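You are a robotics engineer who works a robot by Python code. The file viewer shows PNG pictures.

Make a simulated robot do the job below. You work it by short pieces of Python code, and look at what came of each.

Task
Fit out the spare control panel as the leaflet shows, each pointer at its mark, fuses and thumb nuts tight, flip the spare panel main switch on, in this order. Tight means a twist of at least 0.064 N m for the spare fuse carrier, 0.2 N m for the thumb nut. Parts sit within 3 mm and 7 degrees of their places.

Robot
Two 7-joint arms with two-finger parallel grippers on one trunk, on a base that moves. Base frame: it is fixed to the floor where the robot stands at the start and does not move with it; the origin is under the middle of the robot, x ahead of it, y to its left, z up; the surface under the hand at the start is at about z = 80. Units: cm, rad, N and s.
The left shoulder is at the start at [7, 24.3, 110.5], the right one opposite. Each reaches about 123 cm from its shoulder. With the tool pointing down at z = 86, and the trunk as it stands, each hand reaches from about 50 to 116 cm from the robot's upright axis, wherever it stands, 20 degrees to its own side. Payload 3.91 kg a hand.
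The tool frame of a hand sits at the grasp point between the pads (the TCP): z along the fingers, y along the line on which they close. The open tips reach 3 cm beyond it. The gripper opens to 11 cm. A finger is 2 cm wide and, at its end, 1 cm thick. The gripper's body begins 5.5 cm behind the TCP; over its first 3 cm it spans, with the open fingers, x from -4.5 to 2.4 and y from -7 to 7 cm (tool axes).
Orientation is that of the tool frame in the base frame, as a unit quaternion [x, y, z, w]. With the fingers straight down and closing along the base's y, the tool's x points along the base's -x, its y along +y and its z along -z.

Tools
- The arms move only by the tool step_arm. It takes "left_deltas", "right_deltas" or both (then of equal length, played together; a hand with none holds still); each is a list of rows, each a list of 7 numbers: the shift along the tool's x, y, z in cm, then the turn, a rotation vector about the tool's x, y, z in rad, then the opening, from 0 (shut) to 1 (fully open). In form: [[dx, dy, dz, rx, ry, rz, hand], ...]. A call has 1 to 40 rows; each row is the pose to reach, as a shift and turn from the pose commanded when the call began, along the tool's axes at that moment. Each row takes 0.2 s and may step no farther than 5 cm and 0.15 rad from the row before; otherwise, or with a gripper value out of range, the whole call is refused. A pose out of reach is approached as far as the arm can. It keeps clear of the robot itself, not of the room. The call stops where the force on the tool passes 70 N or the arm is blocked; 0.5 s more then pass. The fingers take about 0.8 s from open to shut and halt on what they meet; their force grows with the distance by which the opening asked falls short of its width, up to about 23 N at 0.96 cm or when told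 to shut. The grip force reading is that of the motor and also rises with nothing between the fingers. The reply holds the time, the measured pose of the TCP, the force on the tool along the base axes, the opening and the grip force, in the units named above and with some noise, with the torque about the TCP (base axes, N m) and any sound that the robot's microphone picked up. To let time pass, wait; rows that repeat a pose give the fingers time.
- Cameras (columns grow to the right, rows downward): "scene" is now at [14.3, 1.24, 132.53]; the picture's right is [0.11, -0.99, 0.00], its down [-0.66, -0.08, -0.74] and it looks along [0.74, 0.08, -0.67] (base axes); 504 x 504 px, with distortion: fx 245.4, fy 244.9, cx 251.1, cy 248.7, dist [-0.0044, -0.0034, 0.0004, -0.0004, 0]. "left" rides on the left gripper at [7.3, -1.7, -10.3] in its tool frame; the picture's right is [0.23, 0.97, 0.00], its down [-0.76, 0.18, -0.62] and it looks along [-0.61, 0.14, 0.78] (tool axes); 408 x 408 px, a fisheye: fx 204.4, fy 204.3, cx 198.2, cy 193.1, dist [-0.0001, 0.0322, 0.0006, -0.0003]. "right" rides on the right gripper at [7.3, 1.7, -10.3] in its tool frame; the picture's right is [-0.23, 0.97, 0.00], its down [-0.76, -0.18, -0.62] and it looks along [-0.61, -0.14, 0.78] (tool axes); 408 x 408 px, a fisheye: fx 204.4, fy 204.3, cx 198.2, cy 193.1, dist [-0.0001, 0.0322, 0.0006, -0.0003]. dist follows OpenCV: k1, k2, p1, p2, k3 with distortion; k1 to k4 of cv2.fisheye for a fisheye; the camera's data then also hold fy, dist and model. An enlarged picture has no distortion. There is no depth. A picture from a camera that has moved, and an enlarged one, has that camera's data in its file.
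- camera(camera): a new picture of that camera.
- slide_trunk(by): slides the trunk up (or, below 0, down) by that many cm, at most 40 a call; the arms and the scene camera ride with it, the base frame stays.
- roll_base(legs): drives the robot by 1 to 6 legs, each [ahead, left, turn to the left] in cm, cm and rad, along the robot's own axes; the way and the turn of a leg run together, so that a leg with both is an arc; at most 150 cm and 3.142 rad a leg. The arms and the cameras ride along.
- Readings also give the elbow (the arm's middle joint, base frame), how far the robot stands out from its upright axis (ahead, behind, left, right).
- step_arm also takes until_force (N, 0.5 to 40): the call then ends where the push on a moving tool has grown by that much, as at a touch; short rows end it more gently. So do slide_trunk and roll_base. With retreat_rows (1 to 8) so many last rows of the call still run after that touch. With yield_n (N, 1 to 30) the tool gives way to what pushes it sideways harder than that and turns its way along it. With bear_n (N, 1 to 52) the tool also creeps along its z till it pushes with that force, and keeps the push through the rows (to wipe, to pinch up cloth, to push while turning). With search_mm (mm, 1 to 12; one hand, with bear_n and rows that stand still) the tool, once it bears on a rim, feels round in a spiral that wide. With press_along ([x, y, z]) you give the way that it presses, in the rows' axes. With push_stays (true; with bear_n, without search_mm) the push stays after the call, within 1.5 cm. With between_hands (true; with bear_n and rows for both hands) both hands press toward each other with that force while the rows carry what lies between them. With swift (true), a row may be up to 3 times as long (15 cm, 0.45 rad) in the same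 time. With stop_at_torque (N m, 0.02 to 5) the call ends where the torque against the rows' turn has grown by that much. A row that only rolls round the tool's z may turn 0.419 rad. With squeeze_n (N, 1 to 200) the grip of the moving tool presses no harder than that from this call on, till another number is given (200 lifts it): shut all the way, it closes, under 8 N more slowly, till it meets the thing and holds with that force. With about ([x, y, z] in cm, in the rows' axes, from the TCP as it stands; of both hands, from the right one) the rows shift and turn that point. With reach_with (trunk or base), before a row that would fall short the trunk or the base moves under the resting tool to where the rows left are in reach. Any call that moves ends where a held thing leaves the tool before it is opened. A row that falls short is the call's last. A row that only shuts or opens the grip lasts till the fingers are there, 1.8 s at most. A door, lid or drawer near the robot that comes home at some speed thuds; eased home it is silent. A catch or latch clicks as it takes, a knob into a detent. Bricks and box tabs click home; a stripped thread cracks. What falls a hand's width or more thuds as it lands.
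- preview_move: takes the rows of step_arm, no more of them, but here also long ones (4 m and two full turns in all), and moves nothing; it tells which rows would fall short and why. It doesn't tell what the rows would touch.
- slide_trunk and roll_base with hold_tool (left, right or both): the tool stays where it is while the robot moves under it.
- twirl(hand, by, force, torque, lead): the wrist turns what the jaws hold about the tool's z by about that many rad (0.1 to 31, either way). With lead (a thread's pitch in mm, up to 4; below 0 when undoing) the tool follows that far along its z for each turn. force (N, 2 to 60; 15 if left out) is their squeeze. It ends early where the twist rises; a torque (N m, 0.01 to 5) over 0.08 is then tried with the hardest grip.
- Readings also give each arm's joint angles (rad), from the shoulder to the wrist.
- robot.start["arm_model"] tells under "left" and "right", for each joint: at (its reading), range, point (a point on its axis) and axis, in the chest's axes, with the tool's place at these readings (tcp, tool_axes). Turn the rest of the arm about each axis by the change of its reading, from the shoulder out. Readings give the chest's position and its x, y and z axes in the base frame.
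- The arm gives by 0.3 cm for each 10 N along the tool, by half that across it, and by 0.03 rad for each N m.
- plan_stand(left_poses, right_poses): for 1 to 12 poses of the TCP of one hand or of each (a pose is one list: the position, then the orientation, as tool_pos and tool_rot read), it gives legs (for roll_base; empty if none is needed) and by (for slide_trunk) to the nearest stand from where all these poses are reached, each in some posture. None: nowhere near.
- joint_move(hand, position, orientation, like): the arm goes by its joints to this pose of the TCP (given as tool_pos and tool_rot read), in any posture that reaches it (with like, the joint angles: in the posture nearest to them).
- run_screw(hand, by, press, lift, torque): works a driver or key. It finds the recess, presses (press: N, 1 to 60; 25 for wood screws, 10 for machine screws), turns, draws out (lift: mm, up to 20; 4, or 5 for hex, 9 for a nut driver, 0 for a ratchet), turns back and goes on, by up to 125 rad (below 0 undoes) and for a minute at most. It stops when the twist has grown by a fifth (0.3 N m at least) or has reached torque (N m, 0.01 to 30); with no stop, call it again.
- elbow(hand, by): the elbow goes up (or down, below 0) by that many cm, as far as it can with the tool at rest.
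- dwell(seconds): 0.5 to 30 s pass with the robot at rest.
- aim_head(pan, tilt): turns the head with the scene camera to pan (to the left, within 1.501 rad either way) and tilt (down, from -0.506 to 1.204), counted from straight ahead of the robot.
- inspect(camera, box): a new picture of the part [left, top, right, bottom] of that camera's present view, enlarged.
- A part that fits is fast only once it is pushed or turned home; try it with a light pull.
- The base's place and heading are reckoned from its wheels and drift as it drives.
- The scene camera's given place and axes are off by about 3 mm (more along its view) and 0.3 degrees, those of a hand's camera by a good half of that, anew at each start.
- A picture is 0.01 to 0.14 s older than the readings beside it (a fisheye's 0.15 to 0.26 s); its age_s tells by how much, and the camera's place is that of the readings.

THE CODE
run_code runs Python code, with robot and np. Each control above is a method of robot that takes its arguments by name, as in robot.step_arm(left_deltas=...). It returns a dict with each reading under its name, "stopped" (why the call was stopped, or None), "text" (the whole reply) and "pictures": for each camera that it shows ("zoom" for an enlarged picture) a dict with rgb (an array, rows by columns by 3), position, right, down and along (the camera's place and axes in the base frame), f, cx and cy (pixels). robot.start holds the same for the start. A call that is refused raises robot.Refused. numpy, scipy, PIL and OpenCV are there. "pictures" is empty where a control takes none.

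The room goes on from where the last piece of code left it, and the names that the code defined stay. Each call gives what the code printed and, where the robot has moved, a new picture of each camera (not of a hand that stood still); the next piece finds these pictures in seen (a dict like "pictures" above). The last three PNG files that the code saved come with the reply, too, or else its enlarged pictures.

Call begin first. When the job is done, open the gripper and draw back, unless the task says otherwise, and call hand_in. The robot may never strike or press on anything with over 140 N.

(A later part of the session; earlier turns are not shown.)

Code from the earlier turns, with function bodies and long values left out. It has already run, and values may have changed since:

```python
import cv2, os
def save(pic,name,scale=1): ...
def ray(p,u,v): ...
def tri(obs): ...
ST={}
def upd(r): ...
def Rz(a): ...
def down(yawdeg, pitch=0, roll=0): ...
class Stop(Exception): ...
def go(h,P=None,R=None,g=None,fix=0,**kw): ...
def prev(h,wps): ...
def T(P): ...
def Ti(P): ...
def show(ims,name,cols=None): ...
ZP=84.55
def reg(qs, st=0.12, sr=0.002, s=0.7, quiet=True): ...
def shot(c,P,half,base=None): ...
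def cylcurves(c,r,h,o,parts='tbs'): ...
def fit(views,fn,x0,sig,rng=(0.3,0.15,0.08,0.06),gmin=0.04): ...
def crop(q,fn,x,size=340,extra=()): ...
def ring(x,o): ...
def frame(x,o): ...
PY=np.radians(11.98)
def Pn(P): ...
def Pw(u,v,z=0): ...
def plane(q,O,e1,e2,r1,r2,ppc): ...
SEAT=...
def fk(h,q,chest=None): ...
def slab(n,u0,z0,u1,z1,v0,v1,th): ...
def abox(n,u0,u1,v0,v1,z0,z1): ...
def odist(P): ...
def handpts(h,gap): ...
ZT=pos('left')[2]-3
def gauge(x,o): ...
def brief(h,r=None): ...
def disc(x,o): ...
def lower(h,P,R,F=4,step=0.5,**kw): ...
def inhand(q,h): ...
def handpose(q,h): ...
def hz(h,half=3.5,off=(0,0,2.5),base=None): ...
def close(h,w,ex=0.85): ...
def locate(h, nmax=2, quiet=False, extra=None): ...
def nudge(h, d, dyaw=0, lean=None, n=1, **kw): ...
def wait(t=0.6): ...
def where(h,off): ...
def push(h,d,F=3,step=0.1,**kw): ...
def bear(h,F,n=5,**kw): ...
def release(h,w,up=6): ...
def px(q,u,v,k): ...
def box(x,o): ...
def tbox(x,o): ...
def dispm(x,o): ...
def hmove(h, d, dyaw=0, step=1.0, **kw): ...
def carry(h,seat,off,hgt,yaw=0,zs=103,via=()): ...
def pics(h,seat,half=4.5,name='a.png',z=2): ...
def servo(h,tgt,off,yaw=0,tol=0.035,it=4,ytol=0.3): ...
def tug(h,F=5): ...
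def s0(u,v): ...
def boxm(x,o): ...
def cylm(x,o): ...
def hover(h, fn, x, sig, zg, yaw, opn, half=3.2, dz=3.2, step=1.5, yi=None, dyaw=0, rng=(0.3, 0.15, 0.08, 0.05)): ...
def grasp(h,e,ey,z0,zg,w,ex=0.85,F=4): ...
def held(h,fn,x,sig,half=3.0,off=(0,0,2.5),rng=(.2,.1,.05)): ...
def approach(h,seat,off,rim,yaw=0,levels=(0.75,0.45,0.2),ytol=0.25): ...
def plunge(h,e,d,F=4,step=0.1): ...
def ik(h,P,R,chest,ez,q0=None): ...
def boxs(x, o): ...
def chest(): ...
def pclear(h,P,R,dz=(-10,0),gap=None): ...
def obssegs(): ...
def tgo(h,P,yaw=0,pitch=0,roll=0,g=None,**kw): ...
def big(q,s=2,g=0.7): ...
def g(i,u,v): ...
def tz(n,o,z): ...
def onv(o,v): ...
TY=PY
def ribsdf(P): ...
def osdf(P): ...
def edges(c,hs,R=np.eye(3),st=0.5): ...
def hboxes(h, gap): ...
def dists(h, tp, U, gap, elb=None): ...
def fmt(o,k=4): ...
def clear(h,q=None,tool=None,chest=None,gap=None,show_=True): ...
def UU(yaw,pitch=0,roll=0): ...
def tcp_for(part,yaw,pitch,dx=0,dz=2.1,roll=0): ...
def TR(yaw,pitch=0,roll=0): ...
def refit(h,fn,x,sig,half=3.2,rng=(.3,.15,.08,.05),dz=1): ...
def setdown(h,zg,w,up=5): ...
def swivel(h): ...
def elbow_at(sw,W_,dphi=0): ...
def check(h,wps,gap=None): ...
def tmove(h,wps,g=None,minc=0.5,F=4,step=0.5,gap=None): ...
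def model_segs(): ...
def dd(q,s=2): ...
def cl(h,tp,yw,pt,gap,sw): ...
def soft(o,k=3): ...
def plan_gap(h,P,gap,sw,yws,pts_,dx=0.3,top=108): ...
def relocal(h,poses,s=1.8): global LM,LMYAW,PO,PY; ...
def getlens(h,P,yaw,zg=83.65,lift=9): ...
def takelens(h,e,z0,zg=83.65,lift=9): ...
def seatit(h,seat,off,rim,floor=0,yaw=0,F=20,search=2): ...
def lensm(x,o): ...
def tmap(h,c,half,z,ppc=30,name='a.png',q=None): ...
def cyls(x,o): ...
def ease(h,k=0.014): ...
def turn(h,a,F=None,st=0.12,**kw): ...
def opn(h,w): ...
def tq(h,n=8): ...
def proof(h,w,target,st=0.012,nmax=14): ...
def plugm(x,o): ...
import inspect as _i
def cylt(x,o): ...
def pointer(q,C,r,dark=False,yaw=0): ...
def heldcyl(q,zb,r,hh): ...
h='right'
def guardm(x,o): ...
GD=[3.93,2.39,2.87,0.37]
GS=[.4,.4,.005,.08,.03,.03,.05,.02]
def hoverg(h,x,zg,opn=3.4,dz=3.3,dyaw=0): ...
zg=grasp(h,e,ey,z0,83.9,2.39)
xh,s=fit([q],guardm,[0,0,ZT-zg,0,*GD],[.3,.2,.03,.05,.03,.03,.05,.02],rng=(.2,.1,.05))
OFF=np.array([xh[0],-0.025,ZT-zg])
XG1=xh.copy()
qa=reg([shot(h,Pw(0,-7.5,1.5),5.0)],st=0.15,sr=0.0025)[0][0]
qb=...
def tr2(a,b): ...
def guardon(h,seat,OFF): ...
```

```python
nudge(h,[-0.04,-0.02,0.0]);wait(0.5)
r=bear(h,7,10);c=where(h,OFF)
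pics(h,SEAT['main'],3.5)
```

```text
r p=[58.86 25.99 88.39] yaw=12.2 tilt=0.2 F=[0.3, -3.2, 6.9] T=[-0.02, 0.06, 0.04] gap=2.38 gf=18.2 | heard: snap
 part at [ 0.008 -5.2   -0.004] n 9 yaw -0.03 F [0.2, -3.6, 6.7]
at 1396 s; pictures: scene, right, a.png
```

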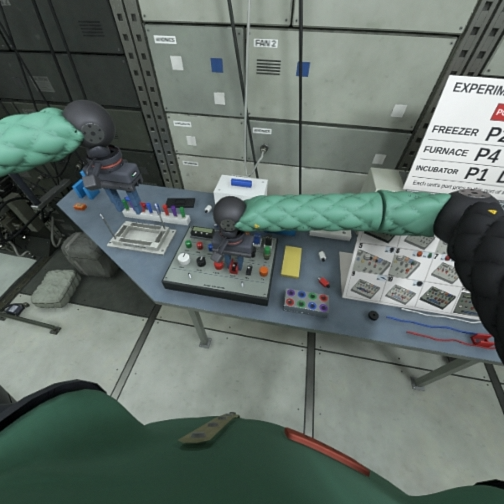

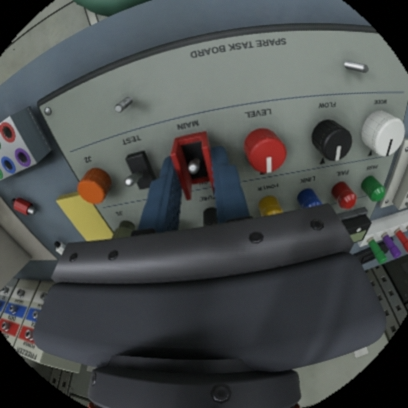

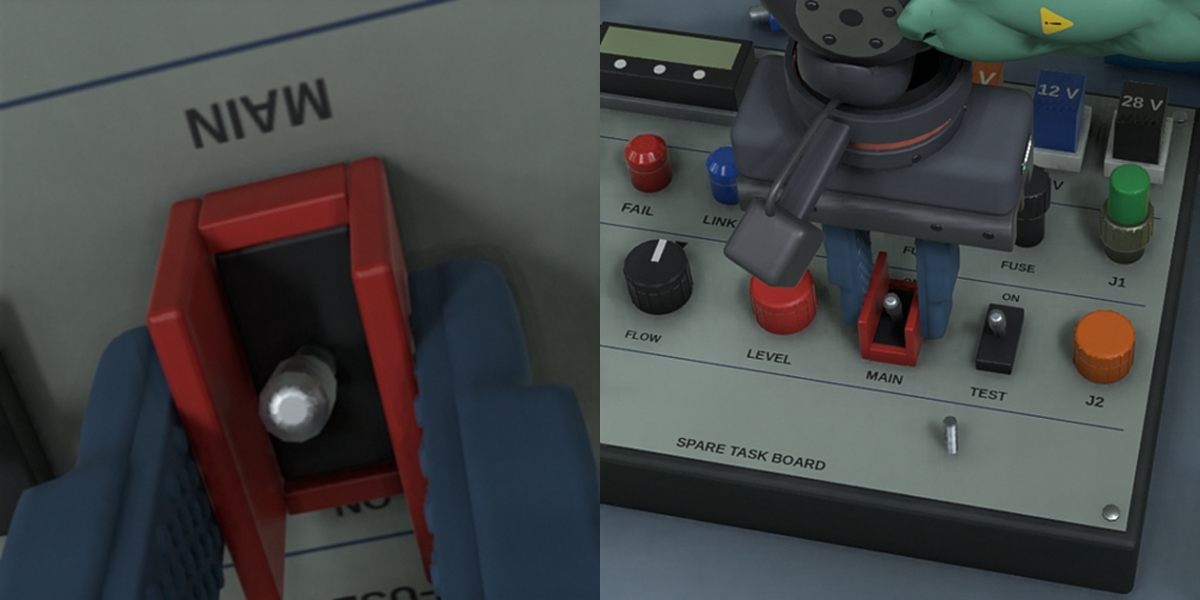

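```python
ease(h);tug(h);release(h,2.95,7)
tmove(h,[([0,34,101],(0,0)),([-4,15,103],(0,0)),([-8,0,103],(0,0)),([-8,-30,99],(0,0))],F=0,step=3)
print(ST['right_joint angles'],ST["right joints allow a turn about the tool's z of"])
for yw in (93,-87):
    W=[(Ti([-8,-33,98]),TR(yw/2,0),None),(Ti([-7.1,-36.5,95]),TR(yw,0),None),(Ti([-7.1,-36.5,83.9]),TR(yw,0),None)]
    check(h,W,3.4);prev(h,W)
```

```text
ease [ 0.9 -2.9  8.3] -> [1.2, 2.3, 6.2]
 tug: held rose 0.00 [1.8, 3.8, -1.1]
r p=[58.88 25.9  95.52] yaw=11.7 tilt=0.1 F=[-0.9, 0.0, -0.4] T=[0.01, 0.01, 0.0] gap=2.98 gf=0.1
 path worst at [ 0.843 34.733 96.433] fore-leaflet 9.8, motor-coldbox 22.5, rail-coldbox 24.4, fing-coldbox 25.1
[ -7.777 -29.907  98.95 ] elbow [-48.485 -58.868 126.17 ] sw 84 clear r fing-leaflet 13.3, motor-leaflet 14.5, rail-leaflet 16.1, neck-leaflet 17.7
[1.356, 1.593, -1.56, 2.293, -1.703, 1.41, -2.443] [5.411, -0.524]
 path worst at [ -7.1 -36.5  83.9] fing-leaflet 3.7, rail-leaflet 5.5, fing-rib 8.5, motor-leaflet 9.2
right hand would fall short: row 1, 2, 3 (row 1: joint 7 at its end (1 is at the shoulder); short by 1.2 cm and 0.297 rad; another posture of the arm reaches the last pose; with reach_with the robot looks for a place from which the rows are in reach)
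 path worst at [ -7.1 -36.5  83.9] fing-leaflet 3.7, rail-leaflet 5.5, fing-rib 8.5, motor-leaflet 8.9
every row is in reach
at 1412 s; pictures: scene, right
```

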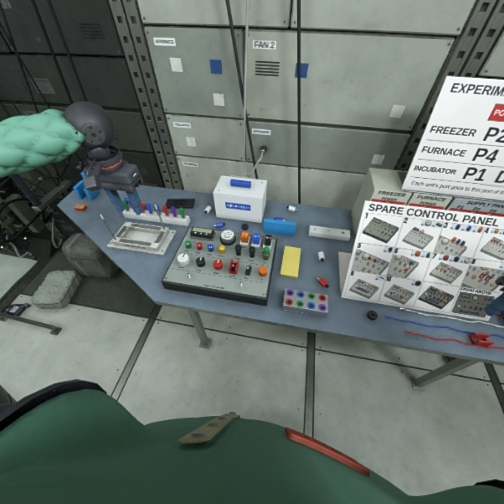

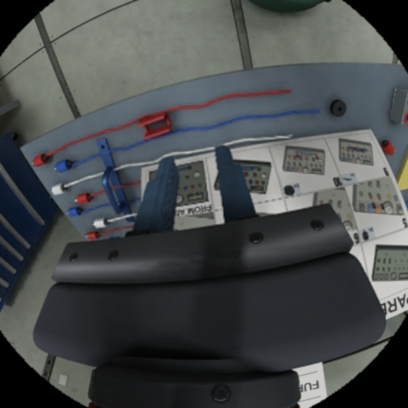

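```python
tmove(h,[([-8,-33,98],(-43,0)),([-7.1,-36.5,95],(-87,0)),([-7.1,-36.5,90],(-87,0))],F=0,step=2,g=3.4/11);wait()
P=Ti([-7.1,-36.5,80]);q=shot(h,P+[0,0,1.4],4.0)
xg,s=fit([q],guardm,[P[0],P[1],ZT,TY+np.radians(-87),*GD],GS,rng=(.5,.3,.15,.08,.05));print(xg,s,T(xg[:3]),np.degrees(xg[3]-TY))
save(crop(q,guardm,xg,500),'a.png')
```

```text
path worst at [ -7.1 -36.5  90. ] fing-leaflet 6.5, rail-leaflet 8.4, motor-leaflet 11.9, neck-leaflet 12.8
[ -6.923 -36.529  90.04 ] elbow [-49.348 -59.033 125.41 ] sw 78 clear r fing-leaflet 6.3, rail-leaflet 8.3, motor-leaflet 11.8, neck-leaflet 12.7
[ 65.825 -45.678  80.02   -1.303   3.451   2.173   2.613   0.392] n=72/77 med=0.009 [ -7.052 -36.581  80.02 ] -86.66436499192308
at 1417 s; pictures: scene, right, a.png
```

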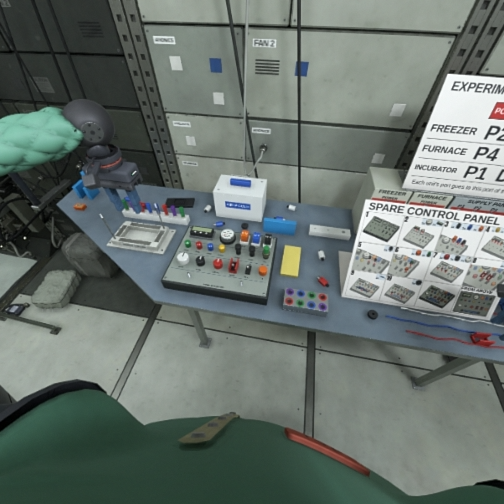

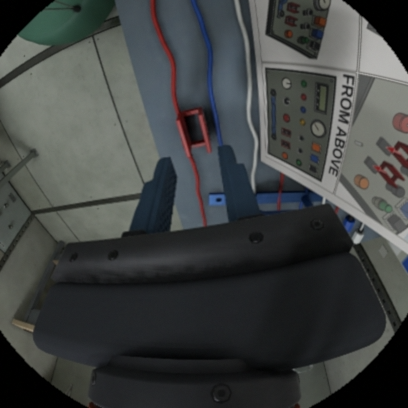

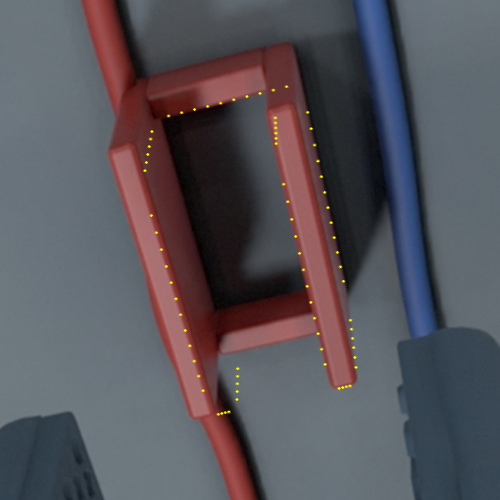

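```python
GD=[3.93,2.40,2.88,0.37];GS0=[.4,.4,0,.08,0,0,0,0]
res=[]
for du_ in (-0.4,-0.2,0):
    for dv_ in (0,0.25,0.5):
        P=Ti([-7.1+du_,-36.5+dv_,80]);x_,s=fit([q],guardm,[P[0],P[1],ZT,TY+np.radians(-87),*GD],GS0,rng=(.25,.15,.08,.05));res.append((x_,s));print(T(x_[:3]),np.degrees(x_[3]-TY).round(1),s)
xg=max(res,key=lambda r:int(r[1].split('=')[1].split('/')[0])-300*float(r[1].split('med=')[1]))[0]
save(crop(q,guardm,xg,500),'a.png')
```

```text
[ -7.385 -36.471  80.02 ] -89.8 n=48/77 med=0.012
[ -7.406 -36.236  80.02 ] -85.8 n=57/77 med=0.009
[ -7.406 -36.237  80.02 ] -85.7 n=57/77 med=0.009
[ -7.187 -36.218  80.02 ] -86.7 n=77/77 med=0.011
[ -7.19  -36.219  80.02 ] -86.7 n=77/77 med=0.014
[ -7.193 -36.221  80.02 ] -86.7 n=77/77 med=0.014
[ -7.168 -36.48   80.02 ] -87.1 n=62/77 med=0.012
[ -7.186 -36.218  80.02 ] -86.7 n=77/77 med=0.013
[ -7.188 -36.216  80.02 ] -86.8 n=77/77 med=0.012
at 1417 s; pictures: a.png
```

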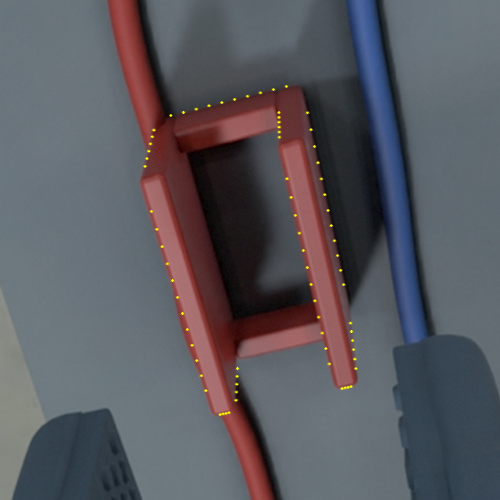

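```python
GS=[.4,.4,.005,.08,.01,.01,.02,.01]
x2,e,ey,z0,im0=hoverg(h,xg,83.9)
assert np.abs(e[:2]).max()<0.4 and abs(ey)<2
zg=grasp(h,e,ey,z0,83.9,2.39);print(zg)
hmove(h,[0,0,6],step=1);wait()
q=inhand(hz(h,3.6,(0,0,2.5)),h)
xh,s=fit([q],guardm,[0,0,ZT-zg,0,*GD],[.3,.2,.03,.05,.03,.03,.05,.02],rng=(.2,.1,.05));print(xh,s)
show([im0,crop(q,guardm,xh,450)],'a.png')
```

```text
clear r fing-leaflet 5.2, rail-leaflet 7.1, motor-leaflet 10.5, neck-leaflet 11.5
hover fit [ 65.666 -45.276  80.02   -1.301   3.871   2.403   2.887   0.382] n=77/77 med=0.005 err [-0.02   0.099] yaw 0.37 z 87.11090044004419
r p=[ 65.5  -45.35  83.95] yaw=-74.6 tilt=0.4 F=[-0.5, -0.2, -0.5] T=[0.03, -0.02, 0.03] gap=2.38 gf=19.1
83.93333333333334
[ 0.163 -0.026 -3.913 -0.003  3.923  2.421  2.87   0.363] n=45/77 med=0.004
at 1426 s; pictures: scene, right, a.png
```

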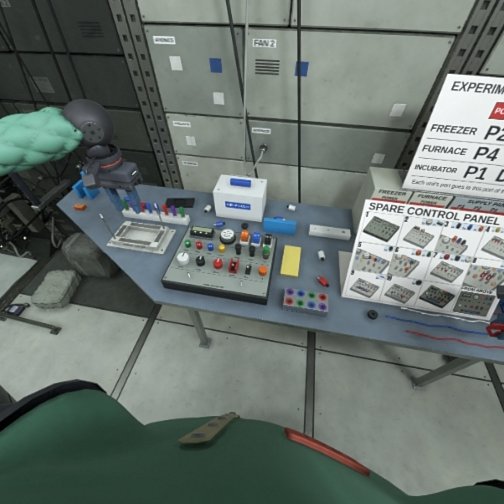

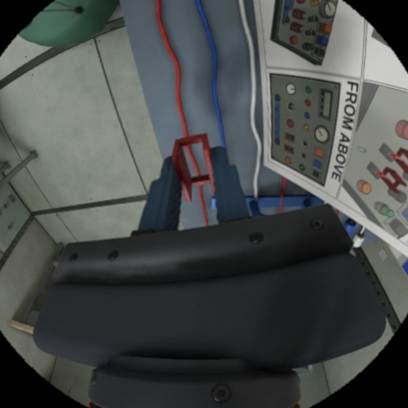

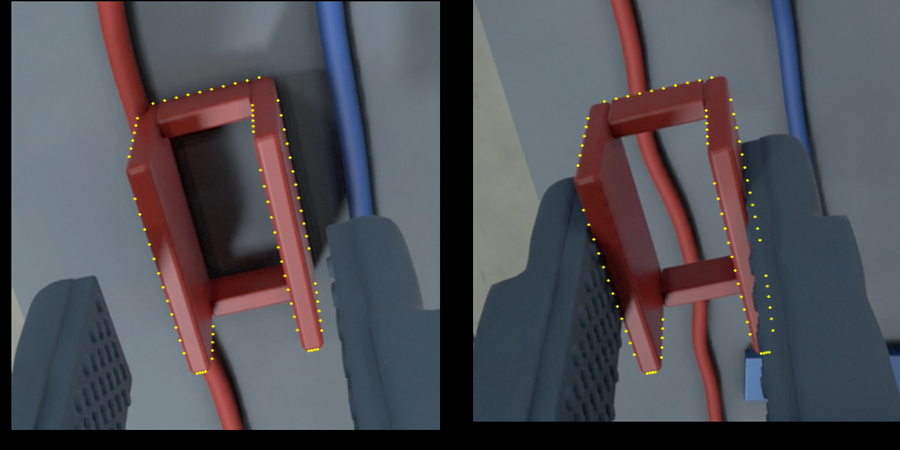

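```python
x_,s=fit([q],guardm,[0.1,0,ZT-zg,0,*XG1[4:]],[.3,.2,.3,.05,0,0,0,0],rng=(.15,.1,.05));print(x_,s,XG1)
tmove(h,[([-8,-35,98],(-87,0)),([-9,-25,100],(-40,0)),([-9,0,102],(0,0)),([-3,20,101],(0,0))],F=0,step=3)
OFF=np.array([(xh[0]+x_[0])/2,-0.03,(xh[2]+x_[2])/2]);print(OFF)
carry(h,SEAT['test'],OFF,5.5,0,zs=100);wait()
q=inhand(hz(h,3.6,(0,0,2.5)),h)
x_,s=fit([q],guardm,[0.1,0,ZT-zg,0,*XG1[4:]],[.3,.2,.3,.05,0,0,0,0],rng=(.15,.1,.05));print(x_,s)
pics(h,SEAT['test'],4.5)
```

```text
[ 0.191 -0.031 -3.977 -0.005  3.935  2.407  2.904  0.359] n=45/77 med=0.005 [-0.005 -0.014 -3.865  0.002  3.935  2.407  2.904  0.359]
 path worst at [ -7.307 -36.021  90.738] fing-leaflet 7.8, rail-leaflet 9.0, motor-leaflet 12.4, neck-leaflet 13.4
[ -3.002  19.866 101.17 ] elbow [ -3.541 -30.612 116.36 ] sw 98 clear r fore-leaflet 13.6, rail-leaflet 18.9, fing-leaflet 19.5, motor-leaflet 20.9
[ 0.177 -0.03  -3.945]
r p=[59.7  21.43 94.32] yaw=12.1 tilt=0.1 F=[1.1, -0.6, -0.9] T=[0.01, 0.0, -0.01] gap=2.38 gf=18.6
clear r fore-leaflet 8.8, motor-coldbox 22.0, rail-coldbox 24.0, neck-coldbox 24.4
[ 0.214 -0.039 -4.046 -0.003  3.935  2.407  2.904  0.359] n=46/77 med=0.007
at 1437 s; pictures: scene, right, a.png
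```

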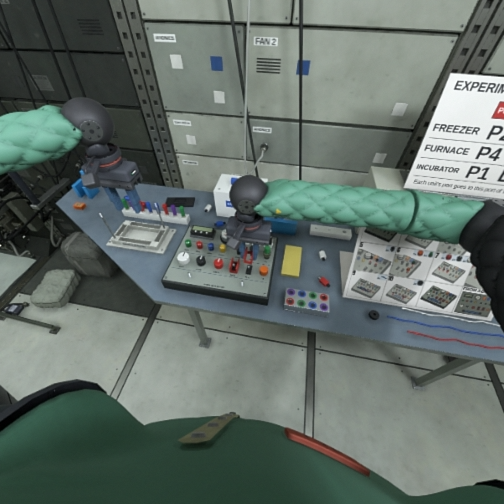

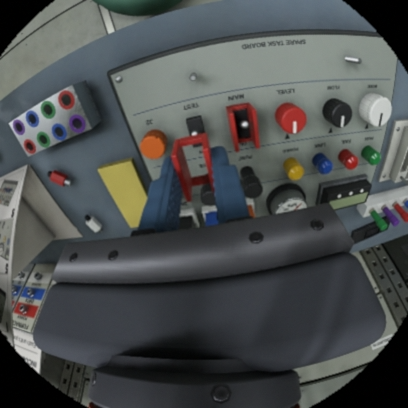

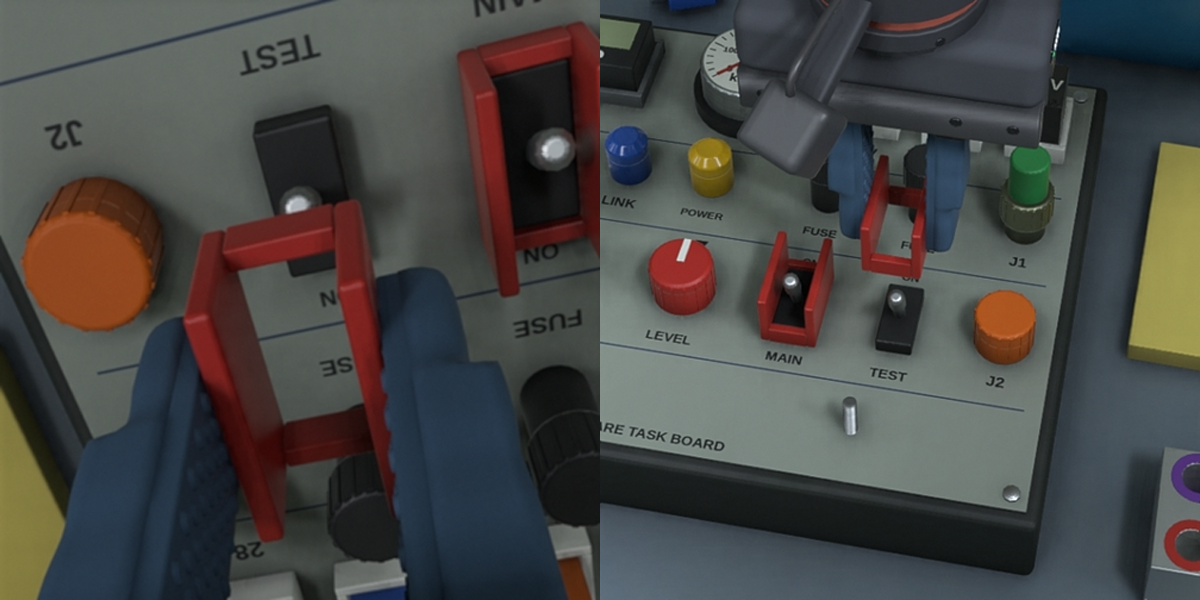

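```python
upd(robot.elbow(hand=h,by=8));wait();clear(h)
OFF=np.array([0.185,-0.03,-3.96])
r,c=guardon(h,SEAT['test'],OFF)
pics(h,SEAT['test'],4)
```

```text
clear r fore-rib 11.3, motor-coldbox 22.0, rail-coldbox 23.9, neck-coldbox 24.4
 part at [ 0.094 -9.84   5.96 ] n 12 yaw -0.10 F [0.2, 0.6, 0.0]
 servo n=11 err [ 0.008 -0.02  -0.186] yaw 0.09 lean [-0.076 -0.07 ]
 servo n=11 err [-0.025  0.012 -0.027] yaw 0.10 lean [-0.049 -0.045]
r p=[59.65 21.42 90.46] yaw=12.1 tilt=0.1 F=[-0.3, 0.6, -0.6] T=[0.03, -0.01, -0.02] gap=2.38 gf=18.2
 n=9 err [ 0.155 -0.034] above rim 1.09 yaw 0.08 lean [-0.011 -0.085]
 n=12 err [-0.031  0.018] above rim 0.59 yaw 0.08 lean [-0.032 -0.086]
 n=11 err [-0.068  0.063] above rim 0.40 yaw 0.08 lean [-0.025 -0.065]
 n=9 err [-0.017 -0.036] above rim 0.17 yaw 0.08 lean [-0.037 -0.11 ]
r p=[59.74 21.39 89.02] yaw=12.1 tilt=0.2 F=[0.5, 0.1, 0.4] T=[-0.01, -0.01, 0.01] gap=2.38 gf=18.6 | stopped in row 7 (right hand): the force on the tool changed by as much as was asked
 part at [-0.017 -9.812  0.571] n 12 yaw -0.09 F [-0.2, 0.4, -0.4]
at 1452 s; pictures: scene, right, a.png
```

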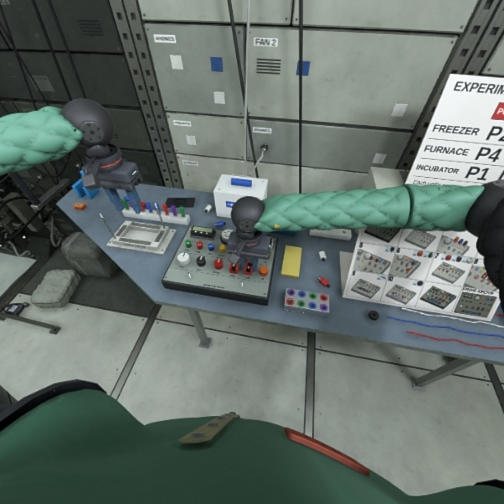

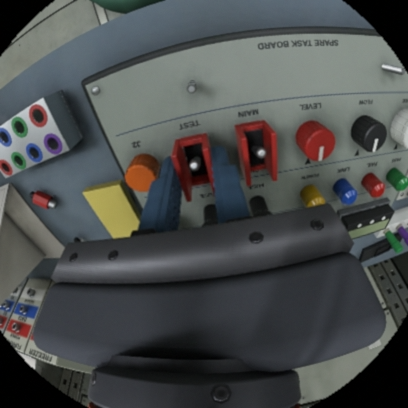

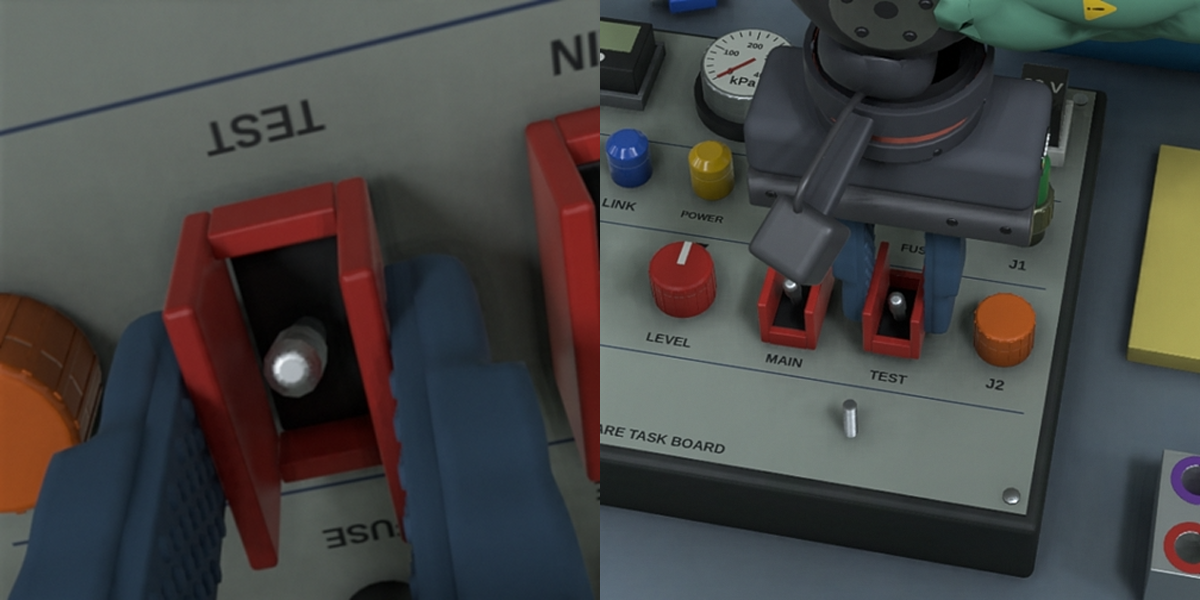

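```python
r=bear(h,7,10);c=where(h,OFF)
pics(h,SEAT['test'],3.5)
```

```text
r p=[59.7  21.43 88.33] yaw=12.1 tilt=0.0 F=[3.6, -3.3, 8.4] T=[-0.11, -0.04, 0.0] gap=2.38 gf=18.8 | heard: snap
 part at [ 0.028 -9.805 -0.128] n 8 yaw -0.11 F [3.3, -3.9, 8.8]
at 1455 s; pictures: scene, right, a.png
```

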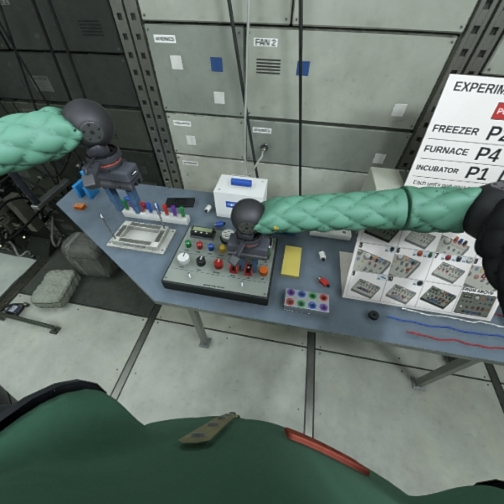

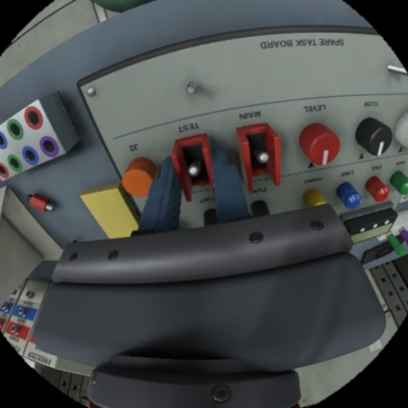

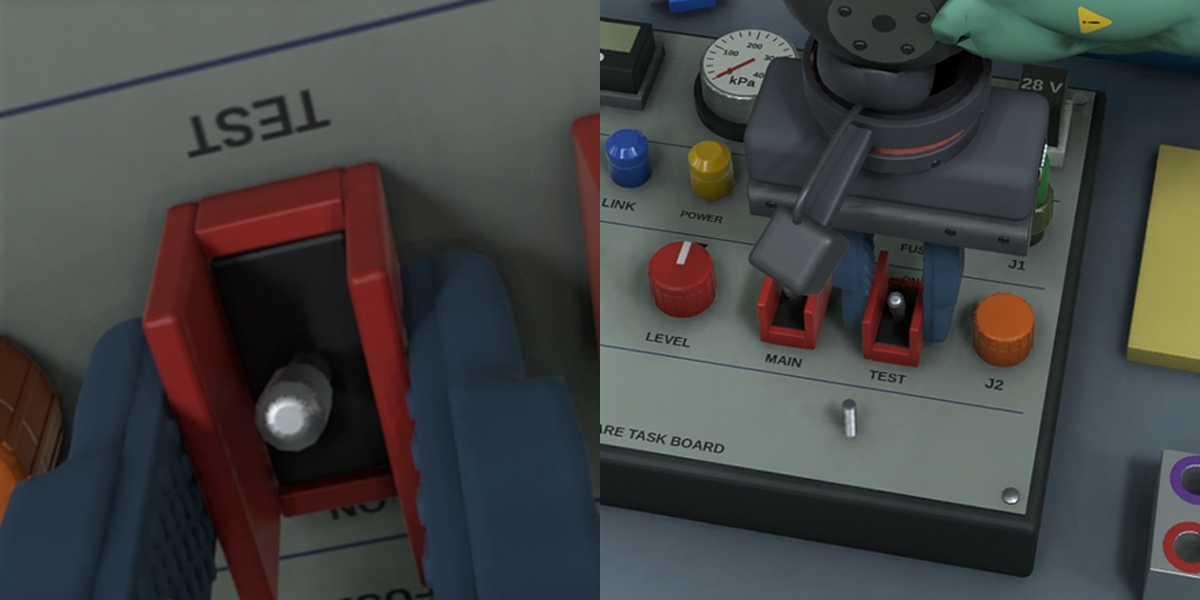

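```python
ease(h,0.01);tug(h);release(h,2.9,7)
SV={'stud1':[],'stud2':[]}
def regshot(h,P,half):
    wait();q=shot(h,P,half);tp,U,n,o=locate(h,quiet=True,extra=[q]);print(' n',n,Pn(tp));return o[-1]
for (u_,v_,z_,yw),nm in (((-5,-8.7,10,0),'stud2'),((1,-7,10,0),'stud2'),((-3,-1,11,0),'both'),((-5,7.6,10,0),'stud1'),((1,6,10,0),'stud1')):
    go(h,Pw(u_,v_,z_),down(np.degrees(PY)+yw),step=2,quiet=True)
    for k_ in SV:
        if nm in (k_,'both'): SV[k_].append(regshot(h,Pw(*SEAT[k_],1.1),2.2))
clear(h)
ims=[]
for k_ in SV:
    P=Pw(*SEAT[k_],2.2);fn=lambda x,o: cylcurves(np.array([x[0],x[1],ZP+x[4]]),x[3],x[4],o,'tbs')
    for qs_ in [[q] for q in SV[k_]]+[SV[k_]]:
        x_,s=fit(qs_,fn,[*P,0.3,2.2],[.2,.2,0,.03,.1],rng=(.15,.08,.05));print(k_,Pn(x_[:3])[:2],x_[3:],s)
    ims+=[crop(q,fn,x_,300) for q in SV[k_]]
show(ims,'a.png')
```

```text
ease [ 3.6 -3.9  8.2] -> [2.1, 0.3, 9.0]
 tug: held rose 0.01 [2.2, 2.0, -2.0]
r p=[59.54 21.39 95.4 ] yaw=12.1 tilt=0.2 F=[0.1, 0.4, 0.0] T=[0.01, 0.01, 0.01] gap=2.88 gf=0.0
 n 14 [-4.71  -8.775 10.106]
 n 13 [ 0.771 -6.876  9.956]
 n 13 [-3.    -0.873 10.816]
 n 12 [-3.002 -0.873 10.817]
 n 16 [-5.087  7.516 10.092]
 n 12 [1.107 5.772 9.969]
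clear r fore-leaflet 9.4, rail-rod2 18.5, fing-vials 19.6, fing-rod2 20.6
stud1 [-5.669  7.562] [0.261 2.096] n=89/92 med=0.009
stud1 [-5.697  7.608] [0.272 2.158] n=92/92 med=0.010
stud1 [-5.597  7.606] [ 0.224 -0.04 ] n=92/92 med=0.002
stud1 [-5.652  7.586] [0.266 2.021] n=268/276 med=0.013
stud2 [-5.687 -8.791] [0.275 2.116] n=92/92 med=0.013
stud2 [-5.661 -8.771] [0.263 1.969] n=88/92 med=0.009
stud2 [-5.688 -8.678] [0.24  2.282] n=87/92 med=0.012
stud2 [-5.659 -8.783] [0.267 2.031] n=263/276 med=0.014
at 1475 s; pictures: scene, right, a.png
```

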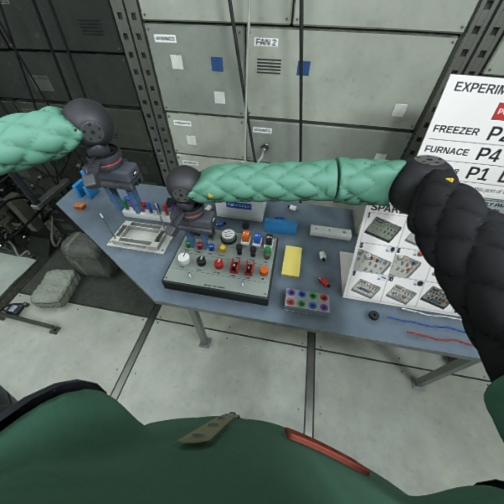

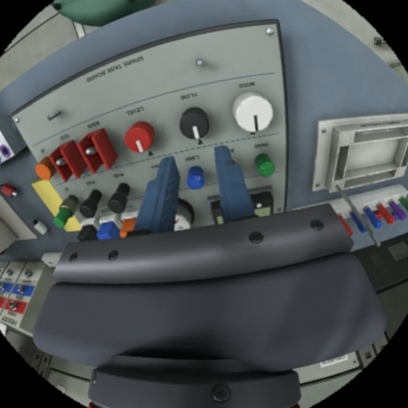

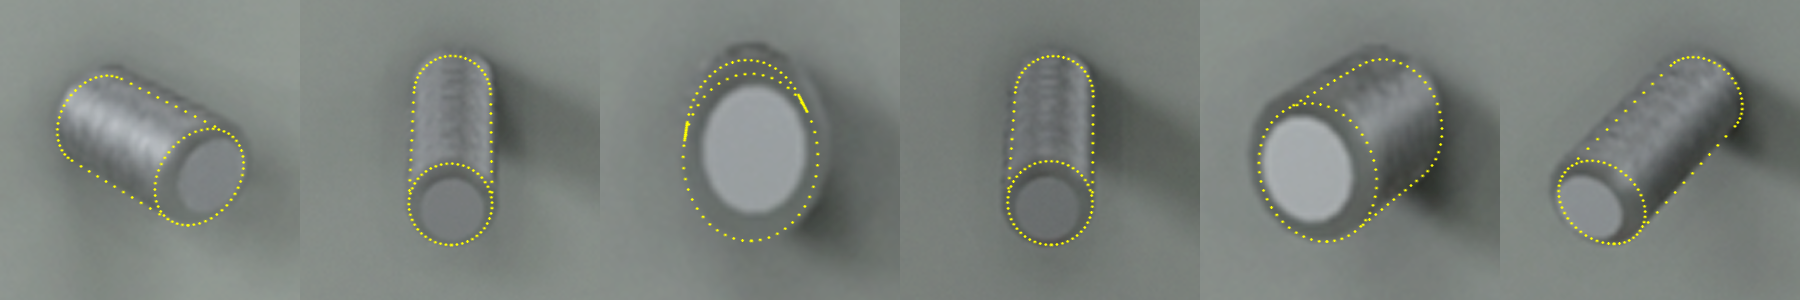

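```python
for k_ in SV:
    P=Pw(SEAT[k_][0],{'stud1':7.59,'stud2':-8.78}[k_],2.1);fn=lambda x,o: [np.array(x[:3])+x[3]*np.c_[np.cos(np.linspace(0,6.2,30)),np.sin(np.linspace(0,6.2,30)),np.zeros(30)]]
    x_,s=fit(SV[k_],fn,[*P,0.21],[.1,.1,.2,.03],rng=(.06,.04,.03));print(k_,Pn(x_[:3]),x_[3],s);SEAT[k_]=tuple(Pn(x_[:3])[:2])
tmove(h,[([0,40,101],(0,0)),([-4,15,103],(0,0)),([-8,0,103],(0,0)),([-8,-30,103],(0,0))],F=0,step=3)
W=[(Ti([-4,-48,103]),TR(0,0),None)];check(h,W);prev(h,W)
for yw in (-10,-100,80):
  for z in (84,85,86):
    for u_ in (2.5,1): print(yw,z,u_,fmt(dists(h,np.array([u_,-47.4,z]),Rz(np.radians(yw)),2.5,None)))
```

```text
stud1 [-5.681  7.606  2.178] 0.19680565001892436 n=90/90 med=0.004
stud2 [-5.692 -8.79   2.191] 0.19472130016081968 n=90/90 med=0.005
 path worst at [ 1.94  45.358 95.204] fore-leaflet 9.7, rail-rod2 19.3, fing-vials 20.2, motor-coldbox 21.1
[ -7.92  -29.856 102.67 ] elbow [-49.33  -58.852 125.95 ] sw 87 clear r fing-leaflet 15.2, motor-leaflet 16.5, rail-leaflet 18.1, neck-leaflet 19.7
 path worst at [ -4.206 -47.045 102.983] fing-leaflet 12.4, motor-leaflet 13.9, rail-leaflet 15.0, neck-leaflet 17.3
every row is in reach
-10 84 2.5 rail-leaflet 0.5, fing-leaflet 2.9, neck-leaflet 4.1, motor-leaflet 4.4
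-10 84 1 rail-leaflet 0.8, fing-leaflet 2.9, motor-leaflet 4.6, neck-leaflet 5.0
-10 85 2.5 rail-leaflet 0.6, fing-leaflet 2.9, neck-leaflet 4.4, motor-leaflet 4.5
-10 85 1 rail-leaflet 1.1, fing-leaflet 2.9, motor-leaflet 4.7, neck-leaflet 5.4
-10 86 2.5 rail-leaflet 0.7, fing-leaflet 2.9, motor-leaflet 4.5, neck-leaflet 4.8
-10 86 1 rail-leaflet 1.6, fing-leaflet 2.9, motor-leaflet 4.8, neck-leaflet 5.8
-100 84 2.5 cam-leaflet 0.2, arm-leaflet 2.2, rail-leaflet 3.6, neck-leaflet 4.1
-100 84 1 cam-leaflet 1.5, arm-leaflet 3.5, rail-leaflet 3.8, fing-leaflet 4.4
-100 85 2.5 cam-leaflet 0.7, arm-leaflet 2.7, rail-leaflet 3.7, fing-leaflet 4.2
-100 85 1 cam-leaflet 2.0, rail-leaflet 3.9, arm-leaflet 4.0, fing-leaflet 4.5
-100 86 2.5 cam-leaflet 1.2, arm-leaflet 3.2, rail-leaflet 3.8, fing-leaflet 4.3
-100 86 1 cam-leaflet 2.5, rail-leaflet 4.0, arm-leaflet 4.5, fing-leaflet 4.6
80 84 2.5 motor-leaflet 1.6, rail-leaflet 3.6, neck-leaflet 4.1, fing-leaflet 4.2
80 84 1 motor-leaflet 2.1, rail-leaflet 3.8, fing-leaflet 4.4, neck-leaflet 5.0
80 85 2.5 motor-leaflet 1.7, rail-leaflet 3.7, fing-leaflet 4.2, neck-leaflet 4.4
80 85 1 motor-leaflet 2.5, rail-leaflet 3.9, fing-leaflet 4.5, neck-leaflet 5.4
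80 86 2.5 motor-leaflet 1.9, rail-leaflet 3.8, fing-leaflet 4.3, neck-leaflet 4.8
80 86 1 motor-leaflet 2.9, rail-leaflet 4.0, fing-leaflet 4.6, neck-leaflet 5.8
at 1482 s; pictures: scene, right
```

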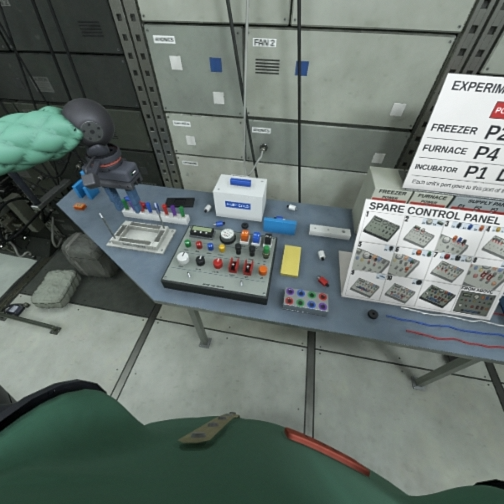

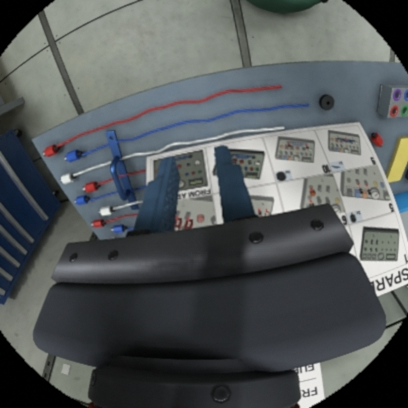

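```python
HV=[]
tmove(h,[([-4,-49,103],(0,0))],F=0,step=3);wait();HV.append(shot(h,Ti([2.5,-47.5,81]),11))
tmove(h,[([6,-52,102],(-10,0))],F=0,step=2);wait();HV.append(shot(h,Ti([2.5,-47.5,81]),11))
tmap(h,(2.5,-47),11,80.4,ppc=40,name='a.png',q=HV[-1])
show([cv2.resize(q['rgb'],(700,700)) for q in HV],'b.png')
```

```text
path worst at [ -4.392 -47.086 102.967] fing-leaflet 12.6, motor-leaflet 14.1, rail-leaflet 15.2, neck-leaflet 17.5
[ -4.091 -48.957 103.09 ] elbow [-53.594 -58.857 126.11 ] sw 87 clear r fing-leaflet 12.9, motor-leaflet 14.5, rail-leaflet 15.1, neck-leaflet 17.8
 path worst at [  6. -52. 102.] rail-leaflet 7.1, fing-leaflet 8.0, motor-leaflet 10.2, neck-leaflet 11.5
[  6.187 -52.262 102.07 ] elbow [-44.228 -58.555 124.85 ] sw 87 clear r rail-leaflet 7.3, fing-leaflet 8.2, motor-leaflet 10.4, neck-leaflet 11.7
at 1489 s; pictures: scene, right, a.png, b.png
```

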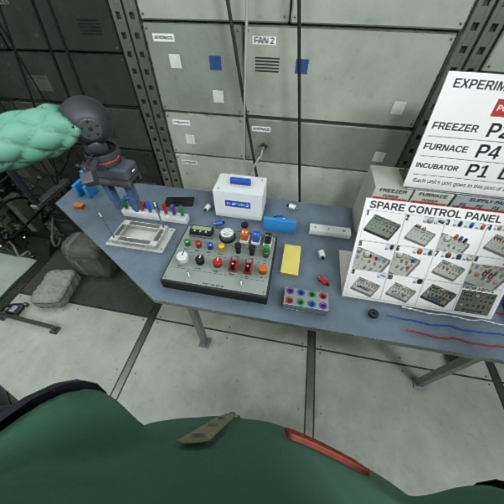

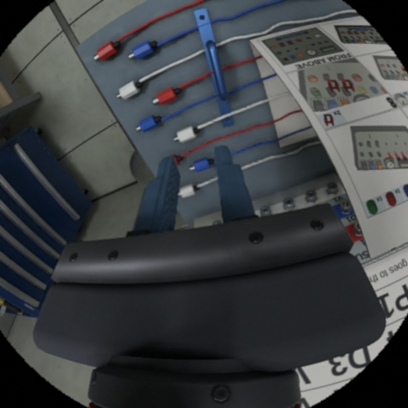

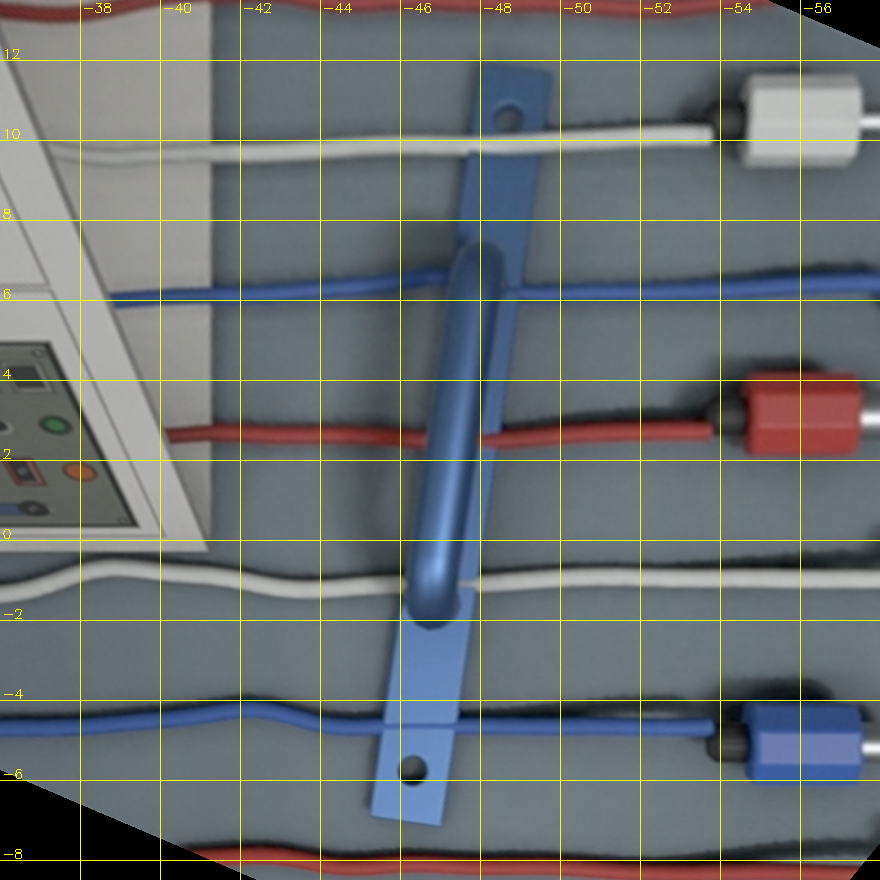

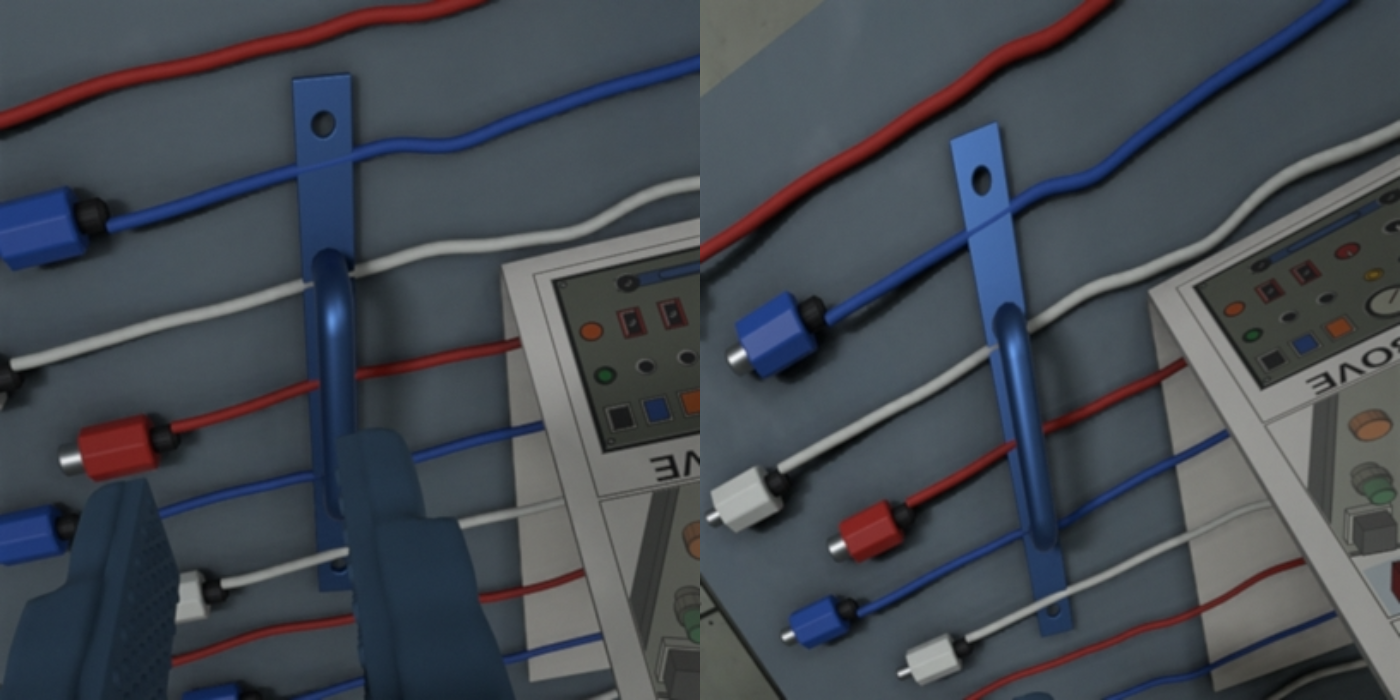

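```python
W=[(Ti([4,-64,98]),TR(-10,0),None)];prev(h,W)
tmove(h,[([4,-64,98],(-10,0))],F=0,step=2);wait();HV.append(shot(h,Ti([2.5,-47.5,82]),11));LFV=shot(h,Ti([6,-41.5,91]),12)
save(cv2.resize(HV[-1]['rgb'],(816,816),interpolation=cv2.INTER_CUBIC),'a.png');save(cv2.resize(LFV['rgb'],(816,816),interpolation=cv2.INTER_CUBIC),'b.png')
```

```text
every row is in reach
 path worst at [  5.989 -53.169 101.766] rail-leaflet 8.0, fing-leaflet 9.1, motor-leaflet 11.2, neck-leaflet 12.3
[  3.786 -64.01   97.94 ] elbow [-46.248 -58.586 124.8  ] sw 83 clear r rail-leaflet 17.9, fing-leaflet 19.7, motor-rack 20.9, motor-port58 21.0
at 1492 s; pictures: scene, right, a.png, b.png
```

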